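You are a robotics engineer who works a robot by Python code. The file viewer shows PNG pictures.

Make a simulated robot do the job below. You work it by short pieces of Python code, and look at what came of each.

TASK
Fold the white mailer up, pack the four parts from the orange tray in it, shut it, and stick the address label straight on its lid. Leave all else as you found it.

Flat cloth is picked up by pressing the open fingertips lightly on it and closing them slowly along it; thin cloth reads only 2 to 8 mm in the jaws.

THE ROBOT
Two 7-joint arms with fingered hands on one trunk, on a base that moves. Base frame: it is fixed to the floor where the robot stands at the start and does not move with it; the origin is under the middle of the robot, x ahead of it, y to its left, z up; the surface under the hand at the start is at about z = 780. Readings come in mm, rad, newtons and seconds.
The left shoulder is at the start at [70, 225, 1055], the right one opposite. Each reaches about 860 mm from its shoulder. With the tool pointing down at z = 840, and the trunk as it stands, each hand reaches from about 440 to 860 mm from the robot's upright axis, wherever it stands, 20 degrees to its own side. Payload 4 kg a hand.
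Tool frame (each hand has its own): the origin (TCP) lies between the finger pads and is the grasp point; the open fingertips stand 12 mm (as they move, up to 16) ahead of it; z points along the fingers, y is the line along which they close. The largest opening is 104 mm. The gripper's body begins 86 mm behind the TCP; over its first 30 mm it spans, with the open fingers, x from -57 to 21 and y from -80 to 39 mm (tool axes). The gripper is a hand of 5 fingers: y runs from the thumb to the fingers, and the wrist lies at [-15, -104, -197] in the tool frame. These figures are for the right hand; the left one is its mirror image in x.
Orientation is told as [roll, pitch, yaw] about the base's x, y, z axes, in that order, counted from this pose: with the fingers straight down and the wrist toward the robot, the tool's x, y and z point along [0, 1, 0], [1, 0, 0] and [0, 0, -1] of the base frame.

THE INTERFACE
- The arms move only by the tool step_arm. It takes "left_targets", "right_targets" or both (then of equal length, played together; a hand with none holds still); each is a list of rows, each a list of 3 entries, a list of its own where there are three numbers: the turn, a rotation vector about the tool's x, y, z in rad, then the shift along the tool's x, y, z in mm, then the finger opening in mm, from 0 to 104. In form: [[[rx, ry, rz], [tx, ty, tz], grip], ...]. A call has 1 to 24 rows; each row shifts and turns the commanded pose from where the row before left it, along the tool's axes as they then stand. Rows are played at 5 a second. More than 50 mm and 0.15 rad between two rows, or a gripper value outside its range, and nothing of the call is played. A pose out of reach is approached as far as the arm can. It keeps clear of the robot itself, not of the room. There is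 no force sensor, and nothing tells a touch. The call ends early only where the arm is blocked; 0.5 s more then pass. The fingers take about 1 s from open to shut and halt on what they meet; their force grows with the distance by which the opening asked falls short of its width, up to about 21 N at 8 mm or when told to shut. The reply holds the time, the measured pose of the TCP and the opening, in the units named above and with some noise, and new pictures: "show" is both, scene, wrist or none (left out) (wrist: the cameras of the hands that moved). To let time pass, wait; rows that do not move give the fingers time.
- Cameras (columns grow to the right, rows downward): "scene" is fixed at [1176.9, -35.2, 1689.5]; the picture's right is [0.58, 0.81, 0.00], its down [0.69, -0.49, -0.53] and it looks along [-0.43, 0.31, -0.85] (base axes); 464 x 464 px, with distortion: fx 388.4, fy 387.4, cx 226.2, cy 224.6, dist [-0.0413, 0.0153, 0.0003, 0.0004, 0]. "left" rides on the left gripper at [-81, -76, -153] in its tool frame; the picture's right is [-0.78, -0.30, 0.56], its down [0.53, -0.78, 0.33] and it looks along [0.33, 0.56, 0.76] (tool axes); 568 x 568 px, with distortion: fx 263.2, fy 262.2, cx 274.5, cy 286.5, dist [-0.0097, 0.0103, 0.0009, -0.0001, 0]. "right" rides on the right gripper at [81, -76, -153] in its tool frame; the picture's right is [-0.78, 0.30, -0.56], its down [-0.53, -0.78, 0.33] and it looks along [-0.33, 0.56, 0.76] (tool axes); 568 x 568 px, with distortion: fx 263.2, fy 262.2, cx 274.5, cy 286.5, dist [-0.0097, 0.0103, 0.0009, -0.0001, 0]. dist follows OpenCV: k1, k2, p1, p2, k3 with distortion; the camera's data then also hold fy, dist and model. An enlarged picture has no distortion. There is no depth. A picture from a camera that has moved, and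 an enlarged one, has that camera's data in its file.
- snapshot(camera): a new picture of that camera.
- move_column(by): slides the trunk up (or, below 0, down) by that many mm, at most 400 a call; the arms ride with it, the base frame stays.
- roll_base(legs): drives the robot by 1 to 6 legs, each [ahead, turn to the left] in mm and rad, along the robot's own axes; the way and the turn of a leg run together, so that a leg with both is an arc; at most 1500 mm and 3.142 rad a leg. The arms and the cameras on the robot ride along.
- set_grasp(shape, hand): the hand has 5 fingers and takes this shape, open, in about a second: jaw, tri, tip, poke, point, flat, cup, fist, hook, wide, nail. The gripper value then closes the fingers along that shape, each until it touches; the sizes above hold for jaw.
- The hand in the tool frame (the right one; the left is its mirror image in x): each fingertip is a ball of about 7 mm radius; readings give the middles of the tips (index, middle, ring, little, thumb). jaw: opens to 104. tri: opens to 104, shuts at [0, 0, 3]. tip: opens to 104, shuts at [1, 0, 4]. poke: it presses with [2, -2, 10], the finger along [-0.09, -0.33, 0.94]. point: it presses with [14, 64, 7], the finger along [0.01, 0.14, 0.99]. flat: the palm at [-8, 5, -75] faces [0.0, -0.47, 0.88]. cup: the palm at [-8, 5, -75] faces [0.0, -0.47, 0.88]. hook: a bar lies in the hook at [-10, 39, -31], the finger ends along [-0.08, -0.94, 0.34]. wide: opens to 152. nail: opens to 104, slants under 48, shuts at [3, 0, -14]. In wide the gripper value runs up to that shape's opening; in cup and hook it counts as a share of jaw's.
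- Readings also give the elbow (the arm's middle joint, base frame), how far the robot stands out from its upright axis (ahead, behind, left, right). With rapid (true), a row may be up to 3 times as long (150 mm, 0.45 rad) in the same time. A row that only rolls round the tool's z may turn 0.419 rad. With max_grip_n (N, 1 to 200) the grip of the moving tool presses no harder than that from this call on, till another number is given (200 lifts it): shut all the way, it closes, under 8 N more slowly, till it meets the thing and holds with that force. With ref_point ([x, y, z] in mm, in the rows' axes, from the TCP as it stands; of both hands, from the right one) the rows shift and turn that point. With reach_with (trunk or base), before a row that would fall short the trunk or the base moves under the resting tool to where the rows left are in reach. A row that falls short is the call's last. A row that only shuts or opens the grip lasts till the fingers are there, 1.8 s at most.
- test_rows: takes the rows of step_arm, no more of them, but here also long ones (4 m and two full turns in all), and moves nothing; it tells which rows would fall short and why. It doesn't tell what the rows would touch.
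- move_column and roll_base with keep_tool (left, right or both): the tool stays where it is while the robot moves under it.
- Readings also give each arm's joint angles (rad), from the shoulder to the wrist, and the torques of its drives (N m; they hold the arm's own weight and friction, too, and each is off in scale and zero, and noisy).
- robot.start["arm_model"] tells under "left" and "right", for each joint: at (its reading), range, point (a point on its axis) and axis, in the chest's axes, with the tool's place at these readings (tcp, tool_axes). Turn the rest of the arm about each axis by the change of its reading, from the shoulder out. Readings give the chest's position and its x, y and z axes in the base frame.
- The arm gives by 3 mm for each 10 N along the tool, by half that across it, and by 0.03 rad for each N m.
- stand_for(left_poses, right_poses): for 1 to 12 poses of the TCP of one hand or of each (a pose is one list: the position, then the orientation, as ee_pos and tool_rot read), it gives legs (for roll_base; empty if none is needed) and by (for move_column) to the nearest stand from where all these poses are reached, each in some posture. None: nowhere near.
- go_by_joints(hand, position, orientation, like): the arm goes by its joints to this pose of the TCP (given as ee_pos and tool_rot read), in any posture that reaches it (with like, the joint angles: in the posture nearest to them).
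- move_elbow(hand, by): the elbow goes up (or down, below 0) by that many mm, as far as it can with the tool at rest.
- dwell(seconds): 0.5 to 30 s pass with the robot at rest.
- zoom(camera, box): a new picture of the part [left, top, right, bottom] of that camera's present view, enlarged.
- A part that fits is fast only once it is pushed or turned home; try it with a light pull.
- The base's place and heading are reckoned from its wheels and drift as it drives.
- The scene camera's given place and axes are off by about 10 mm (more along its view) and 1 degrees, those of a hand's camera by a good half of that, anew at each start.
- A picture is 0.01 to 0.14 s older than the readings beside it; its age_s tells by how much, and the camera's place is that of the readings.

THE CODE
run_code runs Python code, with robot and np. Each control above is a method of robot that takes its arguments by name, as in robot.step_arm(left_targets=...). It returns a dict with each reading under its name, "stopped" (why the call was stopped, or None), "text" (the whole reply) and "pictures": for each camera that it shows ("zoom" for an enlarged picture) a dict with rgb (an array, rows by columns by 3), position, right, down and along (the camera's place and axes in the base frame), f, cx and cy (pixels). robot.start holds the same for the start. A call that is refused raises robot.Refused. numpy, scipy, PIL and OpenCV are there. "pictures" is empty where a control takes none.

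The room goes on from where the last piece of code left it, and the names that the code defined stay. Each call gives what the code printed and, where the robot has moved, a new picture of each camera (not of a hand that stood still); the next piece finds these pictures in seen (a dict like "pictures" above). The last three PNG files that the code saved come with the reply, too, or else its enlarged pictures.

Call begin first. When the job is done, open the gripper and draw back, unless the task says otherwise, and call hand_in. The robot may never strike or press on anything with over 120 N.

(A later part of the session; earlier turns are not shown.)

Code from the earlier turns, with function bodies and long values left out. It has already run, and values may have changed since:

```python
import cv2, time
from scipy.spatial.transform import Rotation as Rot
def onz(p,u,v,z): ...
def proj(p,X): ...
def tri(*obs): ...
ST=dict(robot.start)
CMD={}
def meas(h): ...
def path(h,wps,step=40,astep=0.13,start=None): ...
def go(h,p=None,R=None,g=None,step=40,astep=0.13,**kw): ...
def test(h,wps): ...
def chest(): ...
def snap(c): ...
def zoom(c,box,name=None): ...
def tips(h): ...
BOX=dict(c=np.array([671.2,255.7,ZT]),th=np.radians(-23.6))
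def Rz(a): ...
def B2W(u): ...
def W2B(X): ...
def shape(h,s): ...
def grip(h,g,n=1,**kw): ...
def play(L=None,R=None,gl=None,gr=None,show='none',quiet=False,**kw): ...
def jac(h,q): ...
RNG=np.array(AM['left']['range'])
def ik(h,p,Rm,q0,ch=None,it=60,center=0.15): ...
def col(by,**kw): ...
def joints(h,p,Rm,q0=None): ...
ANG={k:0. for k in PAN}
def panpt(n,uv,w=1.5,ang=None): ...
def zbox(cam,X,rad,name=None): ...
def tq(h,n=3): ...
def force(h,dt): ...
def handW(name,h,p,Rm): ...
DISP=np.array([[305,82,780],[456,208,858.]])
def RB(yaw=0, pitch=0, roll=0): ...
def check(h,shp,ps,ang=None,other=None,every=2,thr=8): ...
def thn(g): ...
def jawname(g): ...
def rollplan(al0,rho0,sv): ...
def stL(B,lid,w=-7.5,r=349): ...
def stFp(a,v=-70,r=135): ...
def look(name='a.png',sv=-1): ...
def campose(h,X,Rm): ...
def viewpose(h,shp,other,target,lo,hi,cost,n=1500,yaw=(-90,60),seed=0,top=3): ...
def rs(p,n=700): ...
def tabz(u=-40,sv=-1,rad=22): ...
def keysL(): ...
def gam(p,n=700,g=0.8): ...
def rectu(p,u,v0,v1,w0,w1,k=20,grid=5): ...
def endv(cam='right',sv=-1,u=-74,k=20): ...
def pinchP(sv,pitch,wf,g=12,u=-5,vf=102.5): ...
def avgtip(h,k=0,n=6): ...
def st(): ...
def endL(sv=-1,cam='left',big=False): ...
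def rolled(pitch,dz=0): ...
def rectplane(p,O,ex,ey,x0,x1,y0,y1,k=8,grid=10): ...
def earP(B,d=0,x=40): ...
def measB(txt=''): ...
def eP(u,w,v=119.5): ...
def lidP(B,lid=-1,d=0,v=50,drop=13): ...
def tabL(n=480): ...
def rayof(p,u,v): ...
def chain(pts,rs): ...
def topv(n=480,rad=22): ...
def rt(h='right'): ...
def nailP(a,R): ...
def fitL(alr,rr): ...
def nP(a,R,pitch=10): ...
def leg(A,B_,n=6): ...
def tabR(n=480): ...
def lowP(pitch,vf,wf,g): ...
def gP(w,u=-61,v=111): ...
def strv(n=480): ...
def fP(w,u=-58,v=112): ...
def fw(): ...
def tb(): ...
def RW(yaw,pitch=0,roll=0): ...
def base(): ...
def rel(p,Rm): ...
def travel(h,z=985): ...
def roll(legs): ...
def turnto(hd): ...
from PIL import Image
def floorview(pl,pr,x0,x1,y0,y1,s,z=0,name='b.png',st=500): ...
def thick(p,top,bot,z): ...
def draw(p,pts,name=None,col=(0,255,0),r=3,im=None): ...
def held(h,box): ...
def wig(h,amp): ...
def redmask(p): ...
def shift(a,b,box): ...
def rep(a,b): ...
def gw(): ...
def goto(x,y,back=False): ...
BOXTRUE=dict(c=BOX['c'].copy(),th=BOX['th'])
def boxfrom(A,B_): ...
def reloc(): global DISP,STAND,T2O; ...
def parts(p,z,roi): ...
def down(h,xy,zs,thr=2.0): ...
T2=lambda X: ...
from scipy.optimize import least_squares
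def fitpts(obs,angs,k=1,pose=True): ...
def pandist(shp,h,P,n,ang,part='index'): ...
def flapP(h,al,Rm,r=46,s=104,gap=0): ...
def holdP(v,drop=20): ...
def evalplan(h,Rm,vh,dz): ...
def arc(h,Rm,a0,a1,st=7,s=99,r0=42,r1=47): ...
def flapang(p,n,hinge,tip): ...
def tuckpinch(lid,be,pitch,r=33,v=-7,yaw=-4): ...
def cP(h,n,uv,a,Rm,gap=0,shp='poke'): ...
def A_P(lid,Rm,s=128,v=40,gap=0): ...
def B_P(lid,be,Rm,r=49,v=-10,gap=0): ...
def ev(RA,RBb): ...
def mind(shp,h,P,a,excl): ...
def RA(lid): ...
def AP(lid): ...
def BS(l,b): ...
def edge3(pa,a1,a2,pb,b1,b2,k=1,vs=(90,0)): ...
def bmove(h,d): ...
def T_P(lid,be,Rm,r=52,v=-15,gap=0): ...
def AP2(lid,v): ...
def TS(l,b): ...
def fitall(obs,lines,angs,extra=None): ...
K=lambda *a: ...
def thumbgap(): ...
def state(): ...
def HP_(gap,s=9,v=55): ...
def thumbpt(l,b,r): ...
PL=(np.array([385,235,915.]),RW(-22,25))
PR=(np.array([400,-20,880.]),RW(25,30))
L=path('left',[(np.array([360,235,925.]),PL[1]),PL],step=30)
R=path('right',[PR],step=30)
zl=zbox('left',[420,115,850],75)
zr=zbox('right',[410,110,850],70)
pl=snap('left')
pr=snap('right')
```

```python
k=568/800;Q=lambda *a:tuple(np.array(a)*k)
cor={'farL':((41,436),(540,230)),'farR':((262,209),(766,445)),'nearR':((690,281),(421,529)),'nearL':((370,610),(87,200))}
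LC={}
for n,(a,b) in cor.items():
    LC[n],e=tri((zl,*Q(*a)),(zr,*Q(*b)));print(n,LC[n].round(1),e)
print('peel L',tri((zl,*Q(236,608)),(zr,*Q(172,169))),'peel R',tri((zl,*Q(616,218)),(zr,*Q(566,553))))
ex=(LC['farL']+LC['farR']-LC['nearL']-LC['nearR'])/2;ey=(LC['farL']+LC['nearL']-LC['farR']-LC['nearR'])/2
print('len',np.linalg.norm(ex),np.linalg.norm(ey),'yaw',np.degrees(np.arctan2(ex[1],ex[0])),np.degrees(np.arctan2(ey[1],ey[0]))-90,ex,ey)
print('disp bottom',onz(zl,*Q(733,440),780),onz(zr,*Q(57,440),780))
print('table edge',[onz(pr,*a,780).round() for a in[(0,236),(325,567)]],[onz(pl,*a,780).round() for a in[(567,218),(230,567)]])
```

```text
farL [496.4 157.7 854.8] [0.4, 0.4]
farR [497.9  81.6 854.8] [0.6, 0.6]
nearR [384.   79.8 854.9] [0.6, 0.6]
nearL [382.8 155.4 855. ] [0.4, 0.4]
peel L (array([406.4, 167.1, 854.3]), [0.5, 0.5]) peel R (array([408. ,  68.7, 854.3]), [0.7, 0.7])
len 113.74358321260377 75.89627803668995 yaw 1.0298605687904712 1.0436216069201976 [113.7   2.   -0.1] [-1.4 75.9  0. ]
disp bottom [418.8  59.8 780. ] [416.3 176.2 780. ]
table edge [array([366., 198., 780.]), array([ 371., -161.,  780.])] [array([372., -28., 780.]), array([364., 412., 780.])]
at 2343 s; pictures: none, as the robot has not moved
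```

```python
LBc=np.mean(list(LC.values()),0);LYAW=1.03
def RL(yaw,tilt=0,roll=0):
    # tool z forward (tilted down by tilt), tool y down, thumb on top
    M=np.array([[0,0,1.],[-1,0,0],[0,-1,0]])
    return Rz(np.radians(yaw))@Rot.from_euler('y',np.radians(tilt)).as_matrix()@Rot.from_euler('x',np.radians(roll)).as_matrix()@M
print(np.linalg.det(RL(0)),RL(0))
pick=np.array([393.5,118,855.]);place=B2W([-45,0,95])
c,C=chest();rg_=np.random.default_rng(0)
for h in('left','right'):
    for nm,p,Rm,dx in(('pick',pick,RL(1),0),('place',place,RL(1.2,10),300)):
        for dz in(0,-100):
            sols=[]
            for t in range(14):
                q0=rg_.uniform(RNG[:,0],RNG[:,1])*0.7;q,e,mg,el=ik(h,p,Rm,q0,(c+[dx,dx*0.073,dz],C),it=50)
                if e<0.003: sols.append((round(mg,2),q.round(1).tolist(),el.round().tolist()))
            sols.sort(reverse=True);u=[]
            for s in sols:
                if not any(np.abs(np.array(s[1])-np.array(x[1])).max()<0.5 for x in u): u.append(s)
            print(h,nm,dz,u[:3])
```

```text
1.0 [[ 0.  0.  1.]
 [-1.  0.  0.]
 [ 0. -1.  0.]]
left pick 0 [(np.float64(0.68), [0.7, 0.6, -1.4, 1.8, -0.1, -1.1, -1.7], [50.0, 366.0, 1022.0]), (np.float64(0.0), [-0.1, -0.4, 0.0, 1.8, -0.2, -0.8, 2.9], [-109.0, 48.0, 933.0])]
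left pick -100 [(np.float64(0.45), [1.2, 0.7, -1.8, 2.1, 0.2, -1.3, -1.5], [121.0, 390.0, 1041.0]), (np.float64(0.45), [0.6, 0.6, -1.1, 2.1, 0.0, -1.3, -2.0], [44.0, 367.0, 918.0]), (np.float64(0.0), [-0.0, -0.4, -0.1, 2.1, -0.3, -1.1, 2.9], [-83.0, 47.0, 834.0])]
left place 0 [(np.float64(0.51), [1.1, 0.1, -1.7, 1.6, 0.3, -1.4, -1.5], [478.0, 231.0, 1081.0]), (np.float64(0.21), [1.3, 0.0, -2.0, 1.6, -2.7, 1.3, 1.9], [504.0, 213.0, 1141.0]), (np.float64(0.12), [0.2, -0.3, -0.7, 1.6, 2.6, 1.3, 0.6], [270.0, 101.0, 932.0])]
left place -100 [(np.float64(0.51), [1.4, 0.1, -1.8, 1.7, 0.6, -1.5, -1.4], [512.0, 234.0, 1080.0]), (np.float64(0.42), [1.5, 0.1, -1.9, 1.7, -2.4, 1.4, 1.9], [518.0, 223.0, 1118.0]), (np.float64(0.34), [0.9, 0.1, -1.3, 1.7, 0.2, -1.7, -1.8], [455.0, 228.0, 944.0])]
right pick 0 [(np.float64(0.19), [0.9, -0.2, -1.7, 1.1, -0.0, -1.4, -1.4], [161.0, -169.0, 1038.0]), (np.float64(0.03), [0.4, -0.4, -0.9, 1.1, 2.4, 1.2, 1.1], [29.0, -133.0, 960.0])]
right pick -100 [(np.float64(0.23), [1.2, -0.2, -1.7, 1.4, 0.3, -1.6, -1.4], [206.0, -178.0, 1005.0]), (np.float64(0.2), [0.8, -0.2, -1.3, 1.4, -0.2, -1.6, -1.8], [143.0, -173.0, 915.0]), (np.float64(0.14), [1.4, -0.3, -2.0, 1.4, -2.5, 1.4, 2.0], [222.0, -151.0, 1090.0])]
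right place 0 [(np.float64(0.64), [1.2, 0.4, -1.9, 1.8, 0.3, -1.4, -1.3], [516.0, -331.0, 1117.0]), (np.float64(0.56), [0.8, 0.4, -1.4, 1.8, 0.1, -1.5, -1.7], [460.0, -344.0, 1031.0]), (np.float64(0.12), [1.3, 0.3, -2.0, 1.8, -2.7, 1.3, 1.9], [529.0, -319.0, 1145.0])]
right place -100 [(np.float64(0.41), [1.2, 0.4, -1.5, 2.0, 0.4, -1.6, -1.6], [509.0, -349.0, 1013.0]), (np.float64(0.32), [1.5, 0.4, -1.9, 2.0, -2.5, 1.4, 1.8], [537.0, -335.0, 1104.0]), (np.float64(0.29), [0.6, 0.2, -0.9, 2.0, -0.0, -1.7, -2.2], [414.0, -297.0, 874.0])]
at 2343 s; pictures: none, as the robot has not moved
```

```python
def fk(h,q):
    c,C=chest();a,A,J,pt=jac(h,np.array(q,float));return c+C@a,C@A
play(R=path('right',[(np.array([400,-160,930.]),RW(35,25))],step=30),quiet=True)
shape('left','tri')
Ppre=(np.array([310,135,900.]),RL(1))
q1,e,mg,el=ik('left',*Ppre,[0.7,0.6,-1.4,1.8,-0.1,-1.1,-1.7]);print(q1,e,mg)
Pst=(np.array([350,250,960.]),RW(-15,45));q0,e,mg,el=ik('left',*Pst,ST['left_joint angles']);print(q0,e,mg)
ps=[fk('left',q0+(q1-q0)*t) for t in np.linspace(0,1,25)]
for P in ps[::3]:
    H=np.vstack(list(handW('jaw104','left',*P).values()));d=(np.linalg.norm(np.maximum(0,np.maximum(DISP[0]-H[:,:3],H[:,:3]-DISP[1])),axis=1)-H[:,3]).min()
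    print(P[0].round(),P[1][:,2].round(1),'minz',(H[:,2]-H[:,3]).min().round(),'disp',d.round())
```

```text
[ 0.6  0.8 -1.3  2.2 -0.2 -1.3 -1.7] 8.851657957665038e-16 0.3228243246335847
[-0.   1.1 -0.4  2.1 -0.6 -0.3  1.6] 1.9146794026112518e-15 0.45467648242178704
[350. 250. 960.] [ 0.7 -0.2 -0.7] minz 909.0 disp 110.0
[354. 247. 943.] [ 0.7  0.1 -0.7] minz 896.0 disp 109.0
[354. 243. 929.] [ 0.7  0.3 -0.6] minz 892.0 disp 90.0
[351. 236. 919.] [ 0.8  0.4 -0.5] minz 888.0 disp 63.0
[346. 225. 913.] [ 0.8  0.5 -0.3] minz 874.0 disp 38.0
[339. 209. 909.] [ 0.8  0.5 -0.2] minz 873.0 disp 20.0
[332. 188. 908.] [ 0.9  0.4 -0. ] minz 856.0 disp 22.0
[322. 163. 905.] [1.  0.3 0. ] minz 841.0 disp 36.0
[310. 135. 900.] [1. 0. 0.] minz 828.0 disp 57.0
at 2348 s; pictures: scene, right
```

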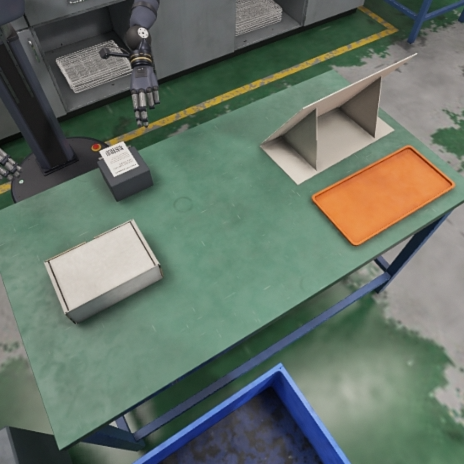

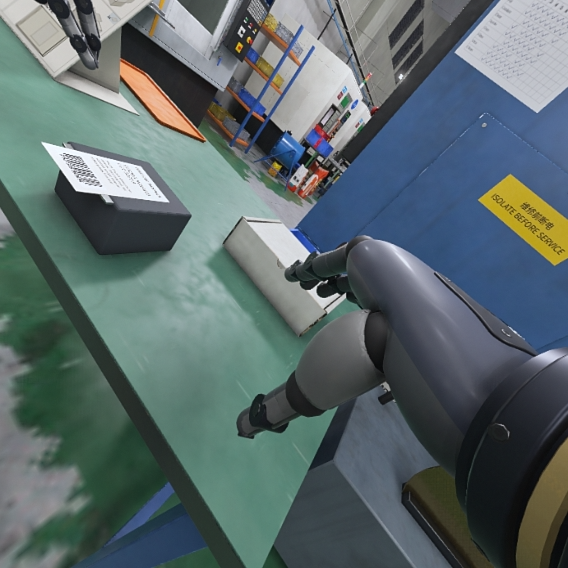

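```python
wps=[Pst]+[(P[0]+[0,0,25*np.sin(np.pi*i/8)],P[1]) for i,P in enumerate(ps[::3])][1:]
t=test('left',wps);print(t);assert 'every row' in t
grip('left',30,quiet=True)
play(L=path('left',wps,step=30,astep=0.13))
print(ST['left_elbow'])
```

```text
every row is in reach
left fingertips at the last pose, as now bent (base frame): [[313.0, 143.0, 841.0], [315.0, 126.0, 840.0], [256.0, 109.0, 906.0], [249.0, 96.0, 907.0], [311.0, 134.0, 959.0]]
left pos [311.  134.4 899. ] err [ 1.  -0.6 -1. ] aerr 0.004 grip 31.7 q [ 0.9  0.8 -1.8  2.2 -0.1 -1.4 -1.4]
[69.1, 409.1, 1089.0]
at 2361 s; pictures: scene, left
```

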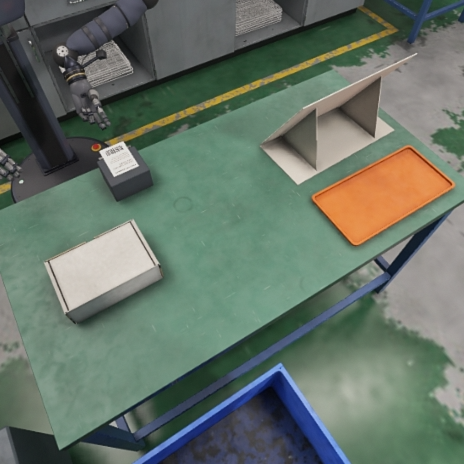

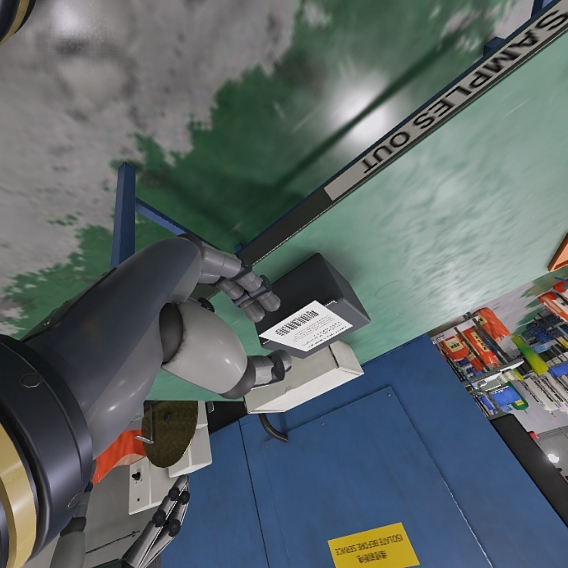

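```python
PR=(np.array([425,-75,860.]),RW(55,38));R=path('right',[PR],step=25);check('right','jaw104',R);print(test('right',[PR]))
play(R=R,L=path('left',[(np.array([345,118,856.]),RL(1))],step=15),gl=24)
zr=zbox('right',[385,118,855],55);zl=zbox('left',[400,118,855],65)
def drawlab(p,im=None):
    im=draw(p,list(LC.values()),im=im);return draw(p,tips('left')[[0,1,4]],col=(255,255,0),im=im)
Image.fromarray(np.hstack([drawlab(zl),drawlab(zr)])).save('a.png')
```

```text
checked 5 q end [ 0.9  0.7 -1.6  1.5  1.   0.2  0.1]
every row is in reach
right fingertips at the last pose, as now bent (base frame): [[447.0, -33.0, 892.0], [463.0, -40.0, 892.0], [475.0, -51.0, 896.0], [481.0, -72.0, 909.0], [399.0, -112.0, 820.0]]
left pos [346.1 117.1 855.8] err [ 1.1 -0.9 -0.2] aerr 0.001 grip 26.1 q [ 0.9  0.7 -1.8  2.  -0.1 -1.3 -1.4]
right pos [427.8 -73.7 860.2] err [2.8 1.3 0.2] aerr 0.006 grip 97.6 q [ 0.9  0.7 -1.6  1.5  0.9  0.2  0.2]
at 2367 s; pictures: scene, right, left, a.png
```

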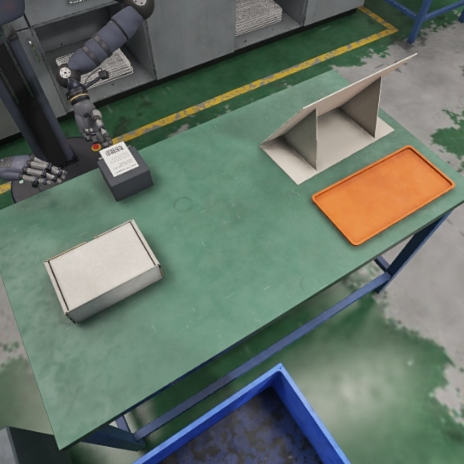

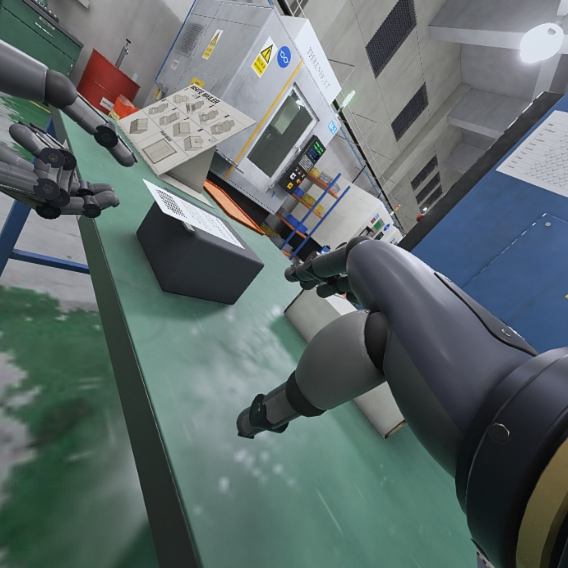

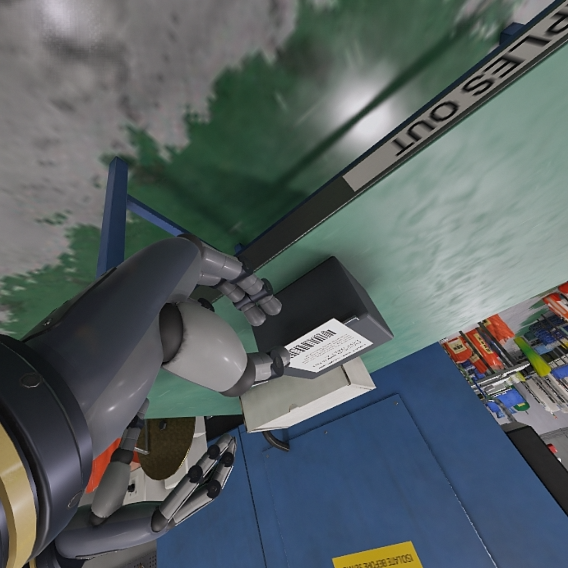

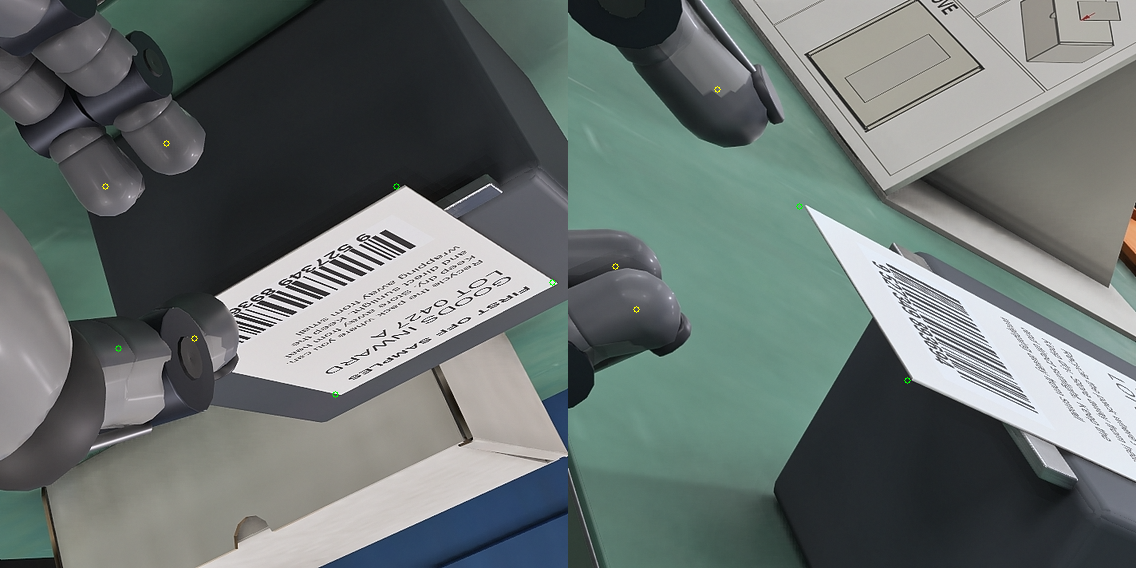

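```python
play(L=path('left',[(np.array([390.5,119,855.5]),RL(1))],step=8))
zr=zbox('right',[395,118,855],42);zl=zbox('left',[400,118,855],55)
print(tips('left')[[0,1,4]].round(1))
Image.fromarray(np.hstack([drawlab(zl),drawlab(zr)])).save('a.png')
```

```text
left pos [391.3 118.1 853.5] err [ 0.8 -0.9 -2. ] aerr 0.005 grip 26.1 q [ 1.   0.6 -1.8  1.8 -0.1 -1.2 -1.4]
[[395.4 125.6 834.2]
 [396.3 108.8 834.4]
 [394.6 118.5 873.3]]
at 2373 s; pictures: scene, left, a.png
```

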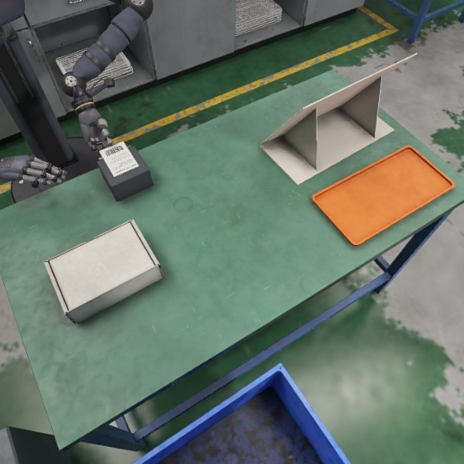

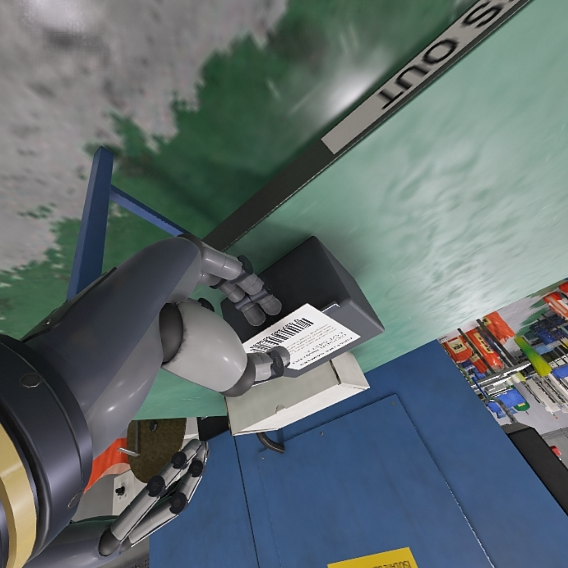

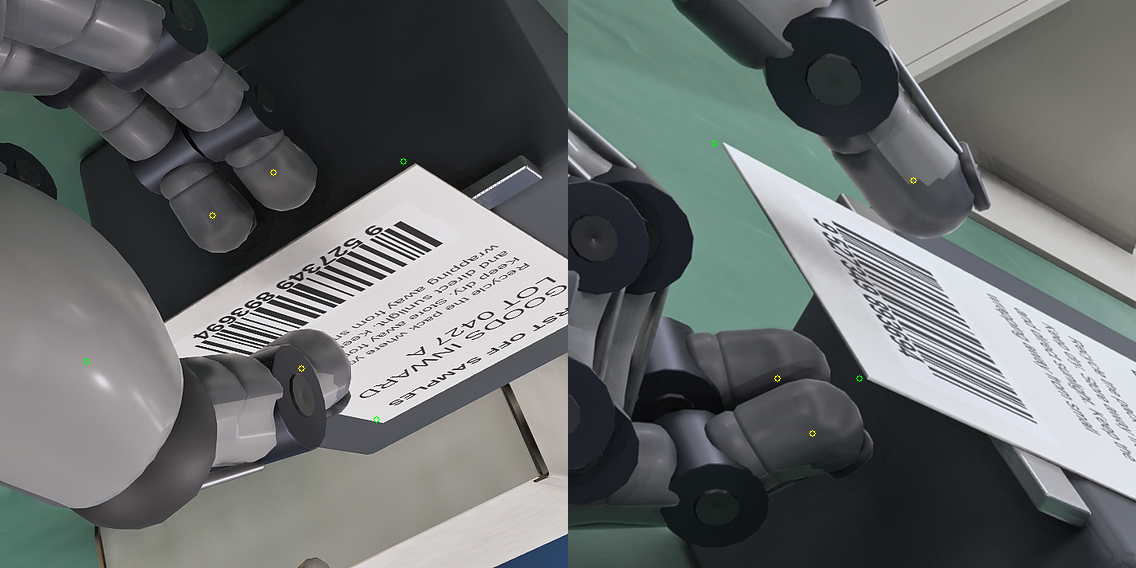

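```python
go('left',[391.5,119.3,857.0],quiet=True)
play(L=[CMD['left']]*3,gl=[18,12,7],quiet=True)
zr0=zbox('right',[410,118,855],55)
play(L=[CMD['left']]*3,gl=0,max_grip_n=7)
zr=zbox('right',[410,118,855],55);zl=zbox('left',[400,118,855],55)
print(tips('left')[[0,1,4]].round(1))
Image.fromarray(np.hstack([drawlab(zr0),drawlab(zr),drawlab(zl)])).save('a.png')
```

```text
left pos [393.  119.9 855.9] err [ 1.5  0.6 -1.1] aerr 0.002 grip 0.0 q [ 1.   0.6 -1.8  1.8 -0.1 -1.2 -1.4]
[[396.2 129.4 849.1]
 [397.1 111.3 850.5]
 [396.1 119.8 861.2]]
at 2383 s; pictures: scene, left, a.png
```

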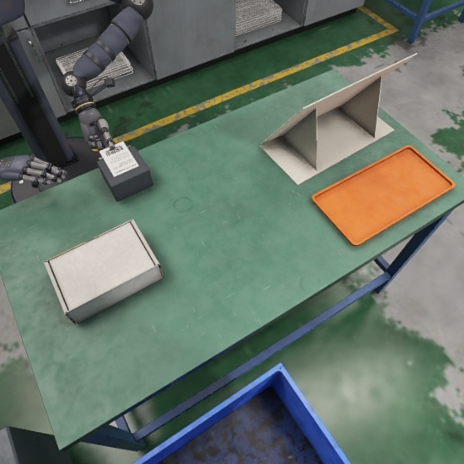

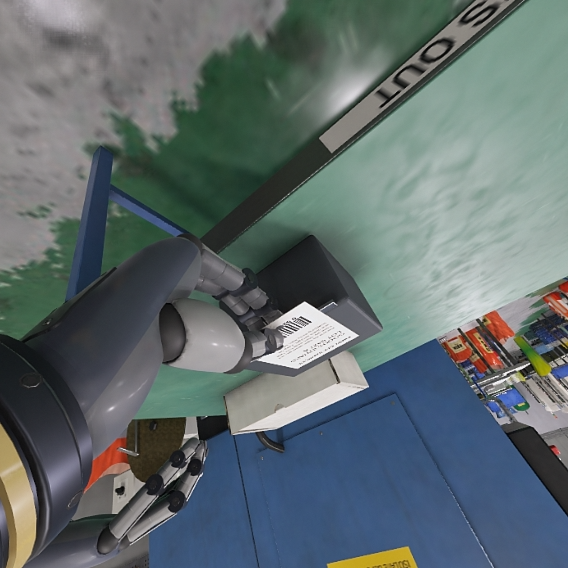

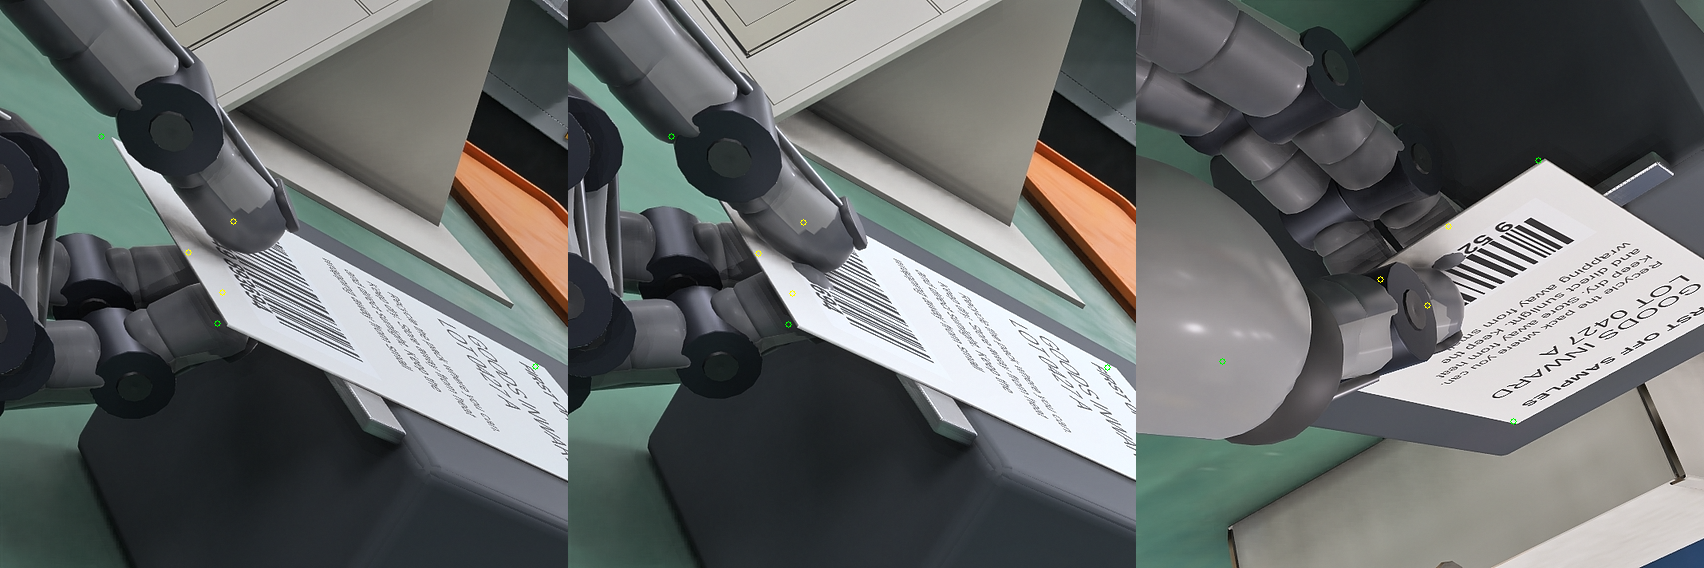

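```python
t0=tq('left',3)
play(L=path('left',[(np.array([386,119.3,860.]),None),(np.array([378,119.2,863.]),None)],step=2.5))
print(np.round(force('left',tq('left',3)-t0),1))
zr=zbox('right',[425,118,855],80);zl=zbox('left',[410,118,855],70)
Image.fromarray(np.hstack([drawlab(zr),drawlab(zl)])).save('a.png')
```

```text
left pos [378.  119.1 861. ] err [ 0.  -0.1 -2. ] aerr 0.001 grip 0.0 q [ 1.   0.7 -1.8  1.9 -0.1 -1.2 -1.4]
[0.3 1.2 1.5]
at 2395 s; pictures: scene, left, a.png
```

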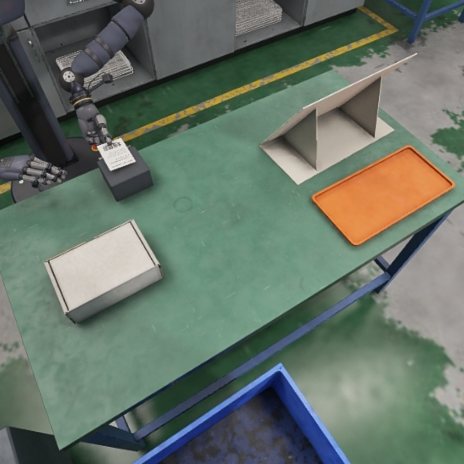

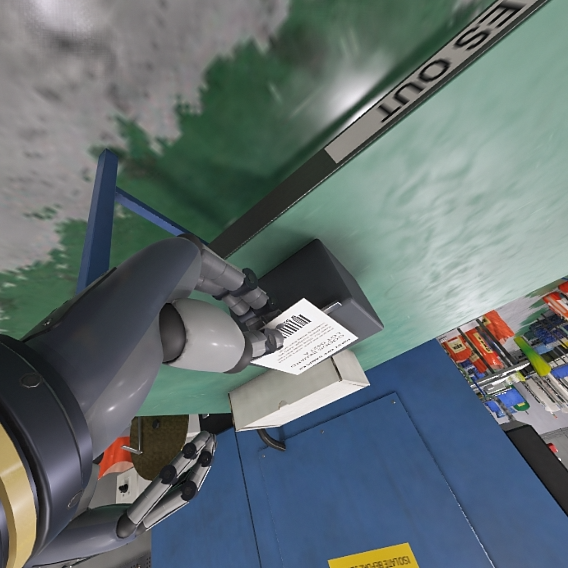

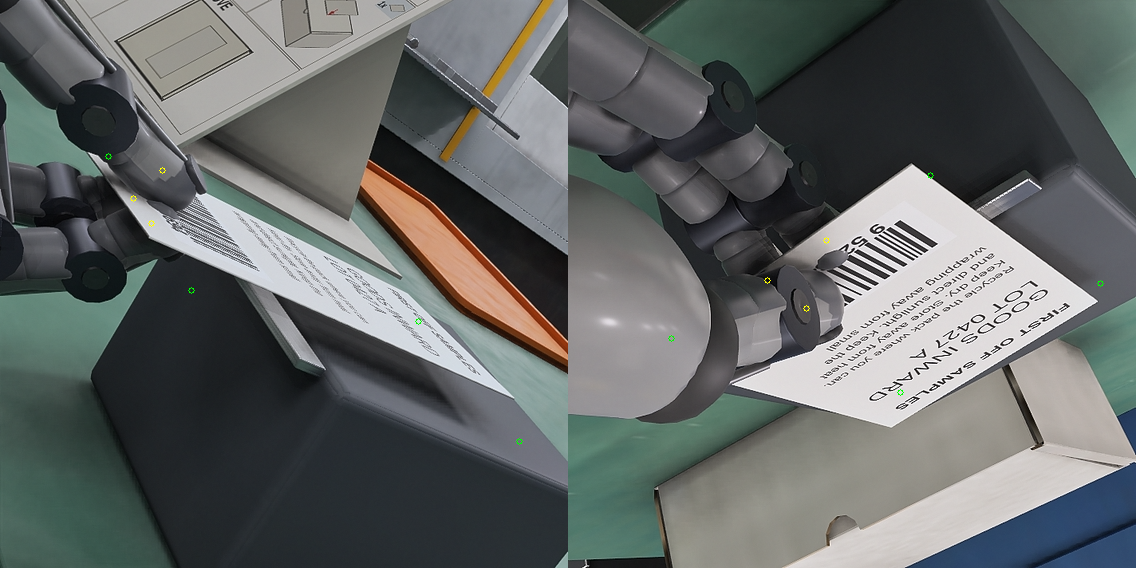

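```python
play(L=path('left',[(np.array([378,119,900.]),None),(np.array([400,100,950.]),RL(1,4))],step=12))
zl=zoom('left',[225,270,385,430]);zr=zbox('right',meas('left')[0]+[45,0,0],85)
Image.fromarray(np.hstack([cv2.resize(z['rgb'],(800,800),interpolation=cv2.INTER_CUBIC) for z in(zl,zr)])).save('a.png')
```

```text
left pos [400.2  98.3 947.2] err [ 0.2 -1.7 -2.8] aerr 0.006 grip 0.0 q [ 1.1  0.6 -1.7  2.   0.2 -1.3 -1.6]
at 2401 s; pictures: scene, left, a.png
```

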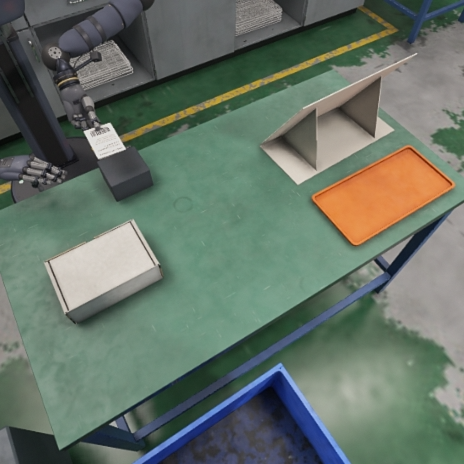

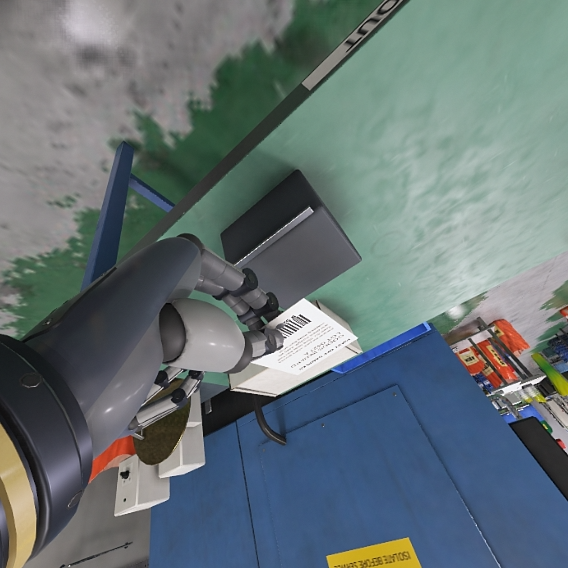

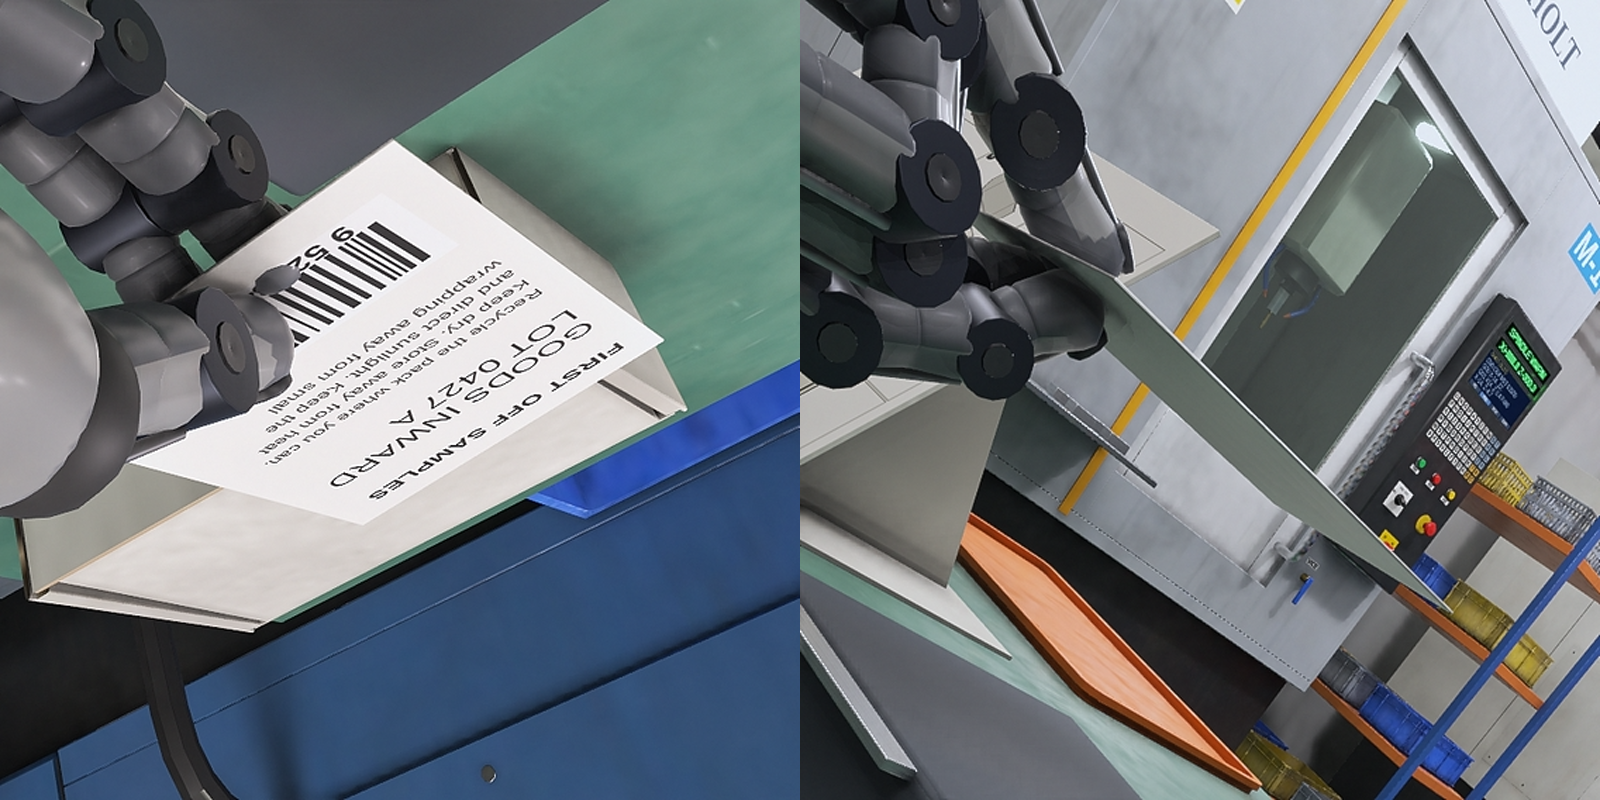

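```python
play(R=path('right',[(np.array([400,-200,940.]),RW(35,25)),(np.array([400,-250,980.]),RW(25,15))],step=30),quiet=True)
roll([[300,0]])
print(meas('left')[0],meas('right')[0],ST['left_elbow'])
w=[(B2W([-48,60,160]),RL(1,6)),(B2W([-48,0,135]),RL(1,10))]
t=test('left',w+[(B2W([-45,0,95]),RL(1,18))]);print(t)
check('left','jaw0',path('left',w),other='jaw104')
```

```text
[122.1, -37.0, 0.072] None []
[693.8 118.  948.3] [ 693.2 -229.   979.3] [419.3, 392.1, 1121.9]
every row is in reach
left fingertips at the last pose, as now bent (base frame): [[695.0, -41.0, 868.0], [696.0, -58.0, 869.0], [633.0, -76.0, 899.0], [629.0, -88.0, 902.0], [698.0, -50.0, 880.0]]
checked 5 q end [ 1.1  0.1 -1.6  1.7  0.3 -1.5 -1.6]
at 2409 s; pictures: scene, right, left
```

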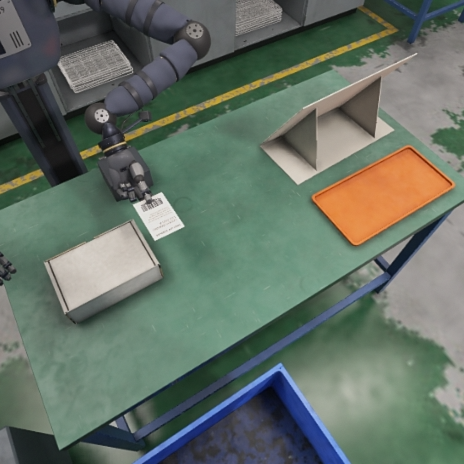

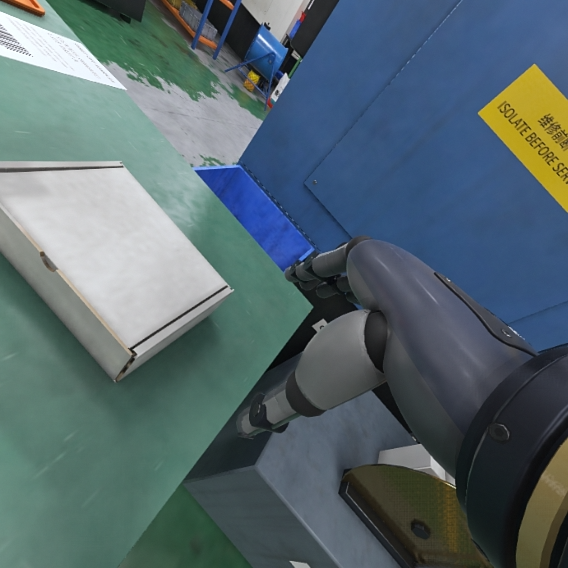

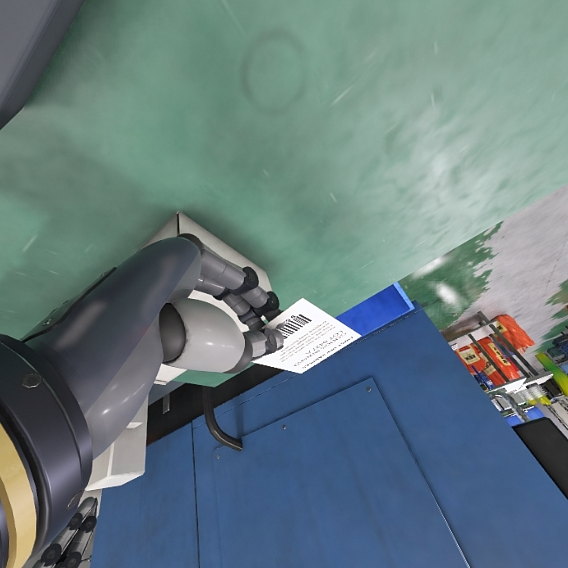

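```python
play(R=path('right',[(B2W([10,-215,185]),RB(45,12))],step=25),quiet=True)
play(L=path('left',w,step=15,astep=0.06))
zl=zbox('left',B2W([0,0,100]),125);zr=zbox('right',B2W([0,0,100]),150)
Image.fromarray(np.hstack([cv2.resize(z['rgb'],(840,840),interpolation=cv2.INTER_CUBIC) for z in(zl,zr)])).save('a.png')
```

```text
left pos [691.4 -47.6 913.4] err [ 1.2  2.6 -1.6] aerr 0.005 grip 0.0 q [ 1.1  0.1 -1.6  1.7  0.3 -1.5 -1.6]
at 2418 s; pictures: scene, right, left, a.png
```

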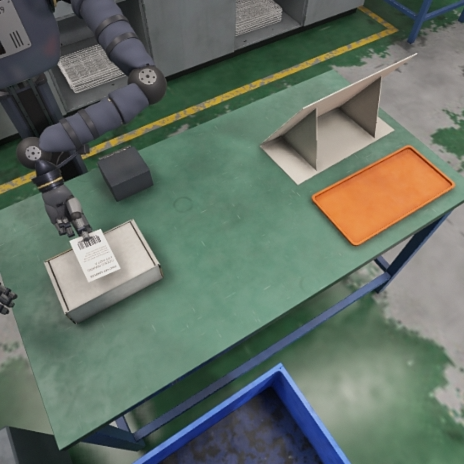

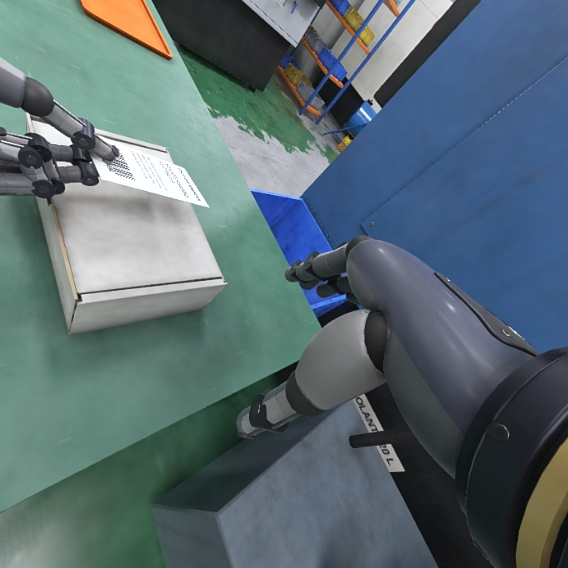

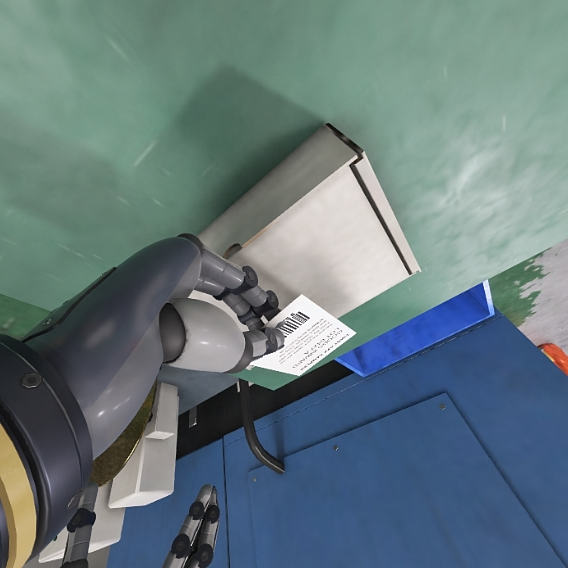

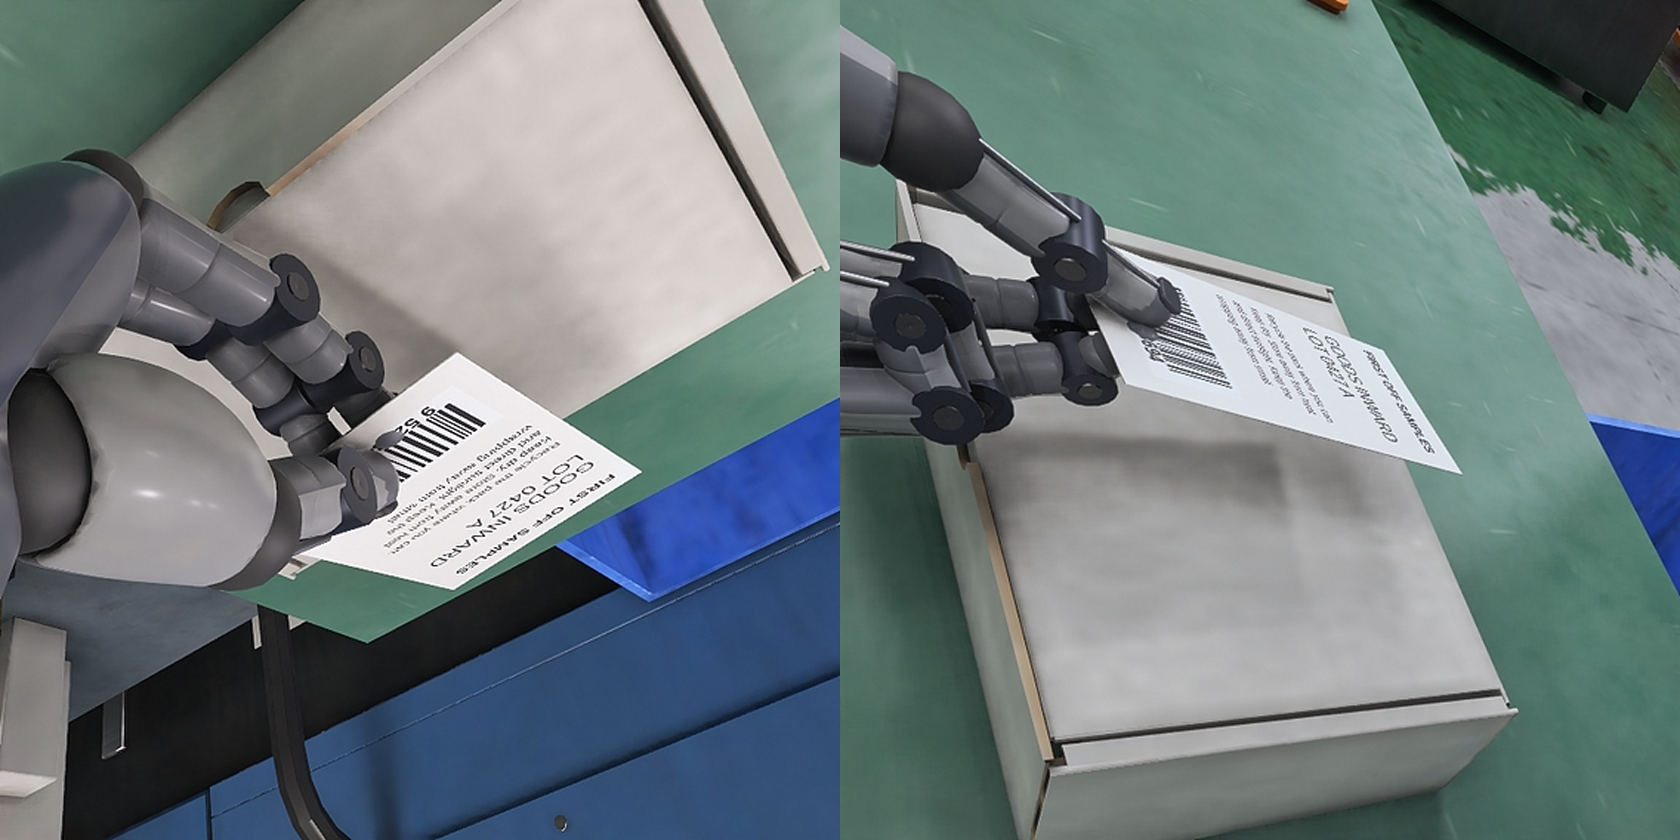

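```python
LW,LH=113.7,75.9
LCo={'farL':(LW/2,LH/2,0),'farR':(LW/2,-LH/2,0),'nearR':(-LW/2,-LH/2,0),'nearL':(-LW/2,LH/2,0)}
def fitlab(ob,x0=None):
    x0=np.r_[meas('left')[0]+[45,0,0],0,0,0] if x0 is None else x0
    def f(x):
        Rm=Rot.from_euler('ZYX',x[3:],degrees=True).as_matrix()
        return np.concatenate([(proj(p,x[:3]+Rm@LCo[n])[0]-np.array(px))*np.linalg.norm(x[:3]-p['position'])/p['f'] for p,n,px in ob])
    r=least_squares(f,x0);x=r.x;Rm=Rot.from_euler('ZYX',x[3:],degrees=True).as_matrix()
    print('label centre (box)',W2B(x[:3]).round(1),'yaw rel %.1f pitch %.1f roll %.1f'%(x[3]-np.degrees(BOX['th']),x[4],x[5]),'res',r.fun.round(1))
    print({n:W2B(x[:3]+Rm@c).round(1).tolist() for n,c in LCo.items()});return x[:3],Rm
k=568/840;Q=lambda *a:tuple(np.array(a)*k)
pl=snap('left');pr=snap('right')
obs=[(zl,'lid',(150,107),0,Q(793,282)),(zr,'lid',(150,107),0,Q(492,303)),(zr,'lid',(150,-107),0,Q(659,689)),(zr,'lid',(299,-107),0,Q(212,741)),(zl,'F',(-149,10),0,Q(261,182)),(zr,'F',(-149,-10),0,Q(124,465)),(zr,'F',(-149,-115.5),0,Q(204,759)),(pl,'F',(-149,115.5),0,(358,153)),(pl,'F',(-76,117),0,(325,124)),(pr,'F',(-76,-117),0,(68,334))]
fitall(obs,[],['B','lid'])
print('lid corners',[panpt('lid',uv,0)[0].round(1) for uv in[(150,107),(150,-107),(299,107),(299,-107)]])
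print('hingeL tri',W2B(tri((zl,*Q(793,282)),(zr,*Q(492,303)))[0]))
Lp,LR=fitlab([(zl,'nearL',Q(457,352)),(zl,'farL',Q(642,472)),(zl,'farR',Q(451,590)),(zr,'farL',Q(544,329)),(zr,'farR',Q(621,474)),(zr,'nearR',Q(286,384))])
print('tips',W2B(tips('left'))[[0,1,4]].round(1))
```

```text
[734.4 -45.7   1.   91.1  92. ] res [-1.2  0.9  1.  -0.9  0.2 -2.  -1.  -0.1 -0.2  2.3  2.4 -2.9  0.6  0.3 -0.6 -0.  -1.9 -2.7 -0.9 -0.9]
lid corners [array([ 74.6, 107. ,  77. ]), array([  74.6, -107. ,   77. ]), array([-74.2, 107. ,  69.1]), array([ -74.2, -107. ,   69.1])]
hingeL tri [ 74.9 108.1  75.8]
label centre (box) [  3.6  -0.6 129.3] yaw rel 0.9 pitch 8.4 roll -3.4 res [ 0.7  0.6 -0.5 -0.1 -0.3  0.2  0.1  0.8 -0.9 -1.9  0.   0.8]
{'farL': [59.0, 38.1, 118.7], 'farR': [60.8, -37.7, 123.2], 'nearR': [-51.7, -39.3, 139.8], 'nearL': [-53.5, 36.4, 135.3]}
tips [[-40.4   7.5 128. ]
 [-40.2  -8.6 128.4]
 [-39.2  -0.9 138.5]]
at 2420 s; pictures: none, as the robot has not moved
```

```python
def trihand(P):
    A=handW('jaw0','left',*P);B=handW('tip0','left',*P);A=dict(A);A['ring']=B['ring'];A['little']=B['little'];return A
def boxclear(P):
    out={}
    for n,v in trihand(P).items():
        Bp=W2B(v[:,:3]);top=np.where(Bp[:,0]<-73,74.5,np.interp(Bp[:,0],[-74,75],[71.5,76.5]))
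        d1=np.linalg.norm(np.maximum(0,np.c_[np.abs(Bp[:,0])-78,np.abs(Bp[:,1])-120,Bp[:,2]-top]),axis=1)
        d2=np.hypot(np.maximum(0,np.abs(Bp[:,0]+76)-1.5),np.maximum(0,Bp[:,2]-74.5))
        out[n]=round(float((np.minimum(d1,d2)-v[:,3]).min()),1)
    return {k:v for k,v in out.items() if v<25}
def labtarget(tilt,h,Lp,LR,u=57.5):
    # far edge at height h over the lid; returns TCP pose (measured frame)
    p,Rm=meas('left');Rt=Rz(BOX['th'])@Rot.from_euler('y',tilt,degrees=True).as_matrix();c=B2W([u,0,75.6+h])-Rt@[LW/2,0,0]
    dR=Rt@LR.T;return (c+dR@(p-Lp),dR@Rm)
for t in(9,11,13,15,18):
    P=labtarget(t,0,Lp,LR);print(t,W2B(P[0]).round(1),boxclear(P))
```

```text
9 [-45.3   0.3  89.2] {'index': -2.1, 'middle': -7.9, 'ring': -1.1, 'little': 9.9, 'thumb': 14.9}
11 [-44.8   0.3  92.7] {'index': 2.6, 'middle': -7.9, 'ring': -0.7, 'little': 11.4, 'thumb': 18.3}
13 [-44.1   0.3  96.3] {'index': 7.3, 'middle': -7.9, 'ring': -0.0, 'little': 14.0, 'thumb': 21.7}
15 [-43.3   0.3  99.8] {'index': 12.0, 'middle': -4.3, 'ring': 2.3, 'little': 17.4}
18 [-41.9   0.3 105.1] {'index': 19.1, 'middle': 2.6, 'ring': 8.1, 'little': 23.2}
at 2420 s; pictures: none, as the robot has not moved
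```

```python
def cmdfor(P):
    p,Rm=meas('left');pc,Rc=CMD['left'];return (P[0]+(pc-p),P[1]@Rm.T@Rc)
P=cmdfor(labtarget(19,12,Lp,LR));t=test('left',[P]);print(t);assert 'every row' in t
play(L=path('left',[P],step=6,astep=0.04))
zl=zbox('left',B2W([10,10,85]),110);zr=zbox('right',B2W([-10,0,85]),125)
Image.fromarray(np.hstack([cv2.resize(z['rgb'],(840,840),interpolation=cv2.INTER_CUBIC) for z in(zl,zr)])).save('a.png')
```

```text
every row is in reach
left fingertips at the last pose, as now bent (base frame): [[694.0, -39.0, 894.0], [693.0, -58.0, 894.0], [632.0, -74.0, 926.0], [628.0, -86.0, 928.0], [697.0, -50.0, 905.0]]
left pos [693.1 -50.6 900.2] err [ 1.2 -1.9 -0.2] aerr 0.002 grip 0.0 q [ 1.1  0.1 -1.6  1.6  0.5 -1.5 -1.7]
at 2426 s; pictures: scene, left, a.png
```

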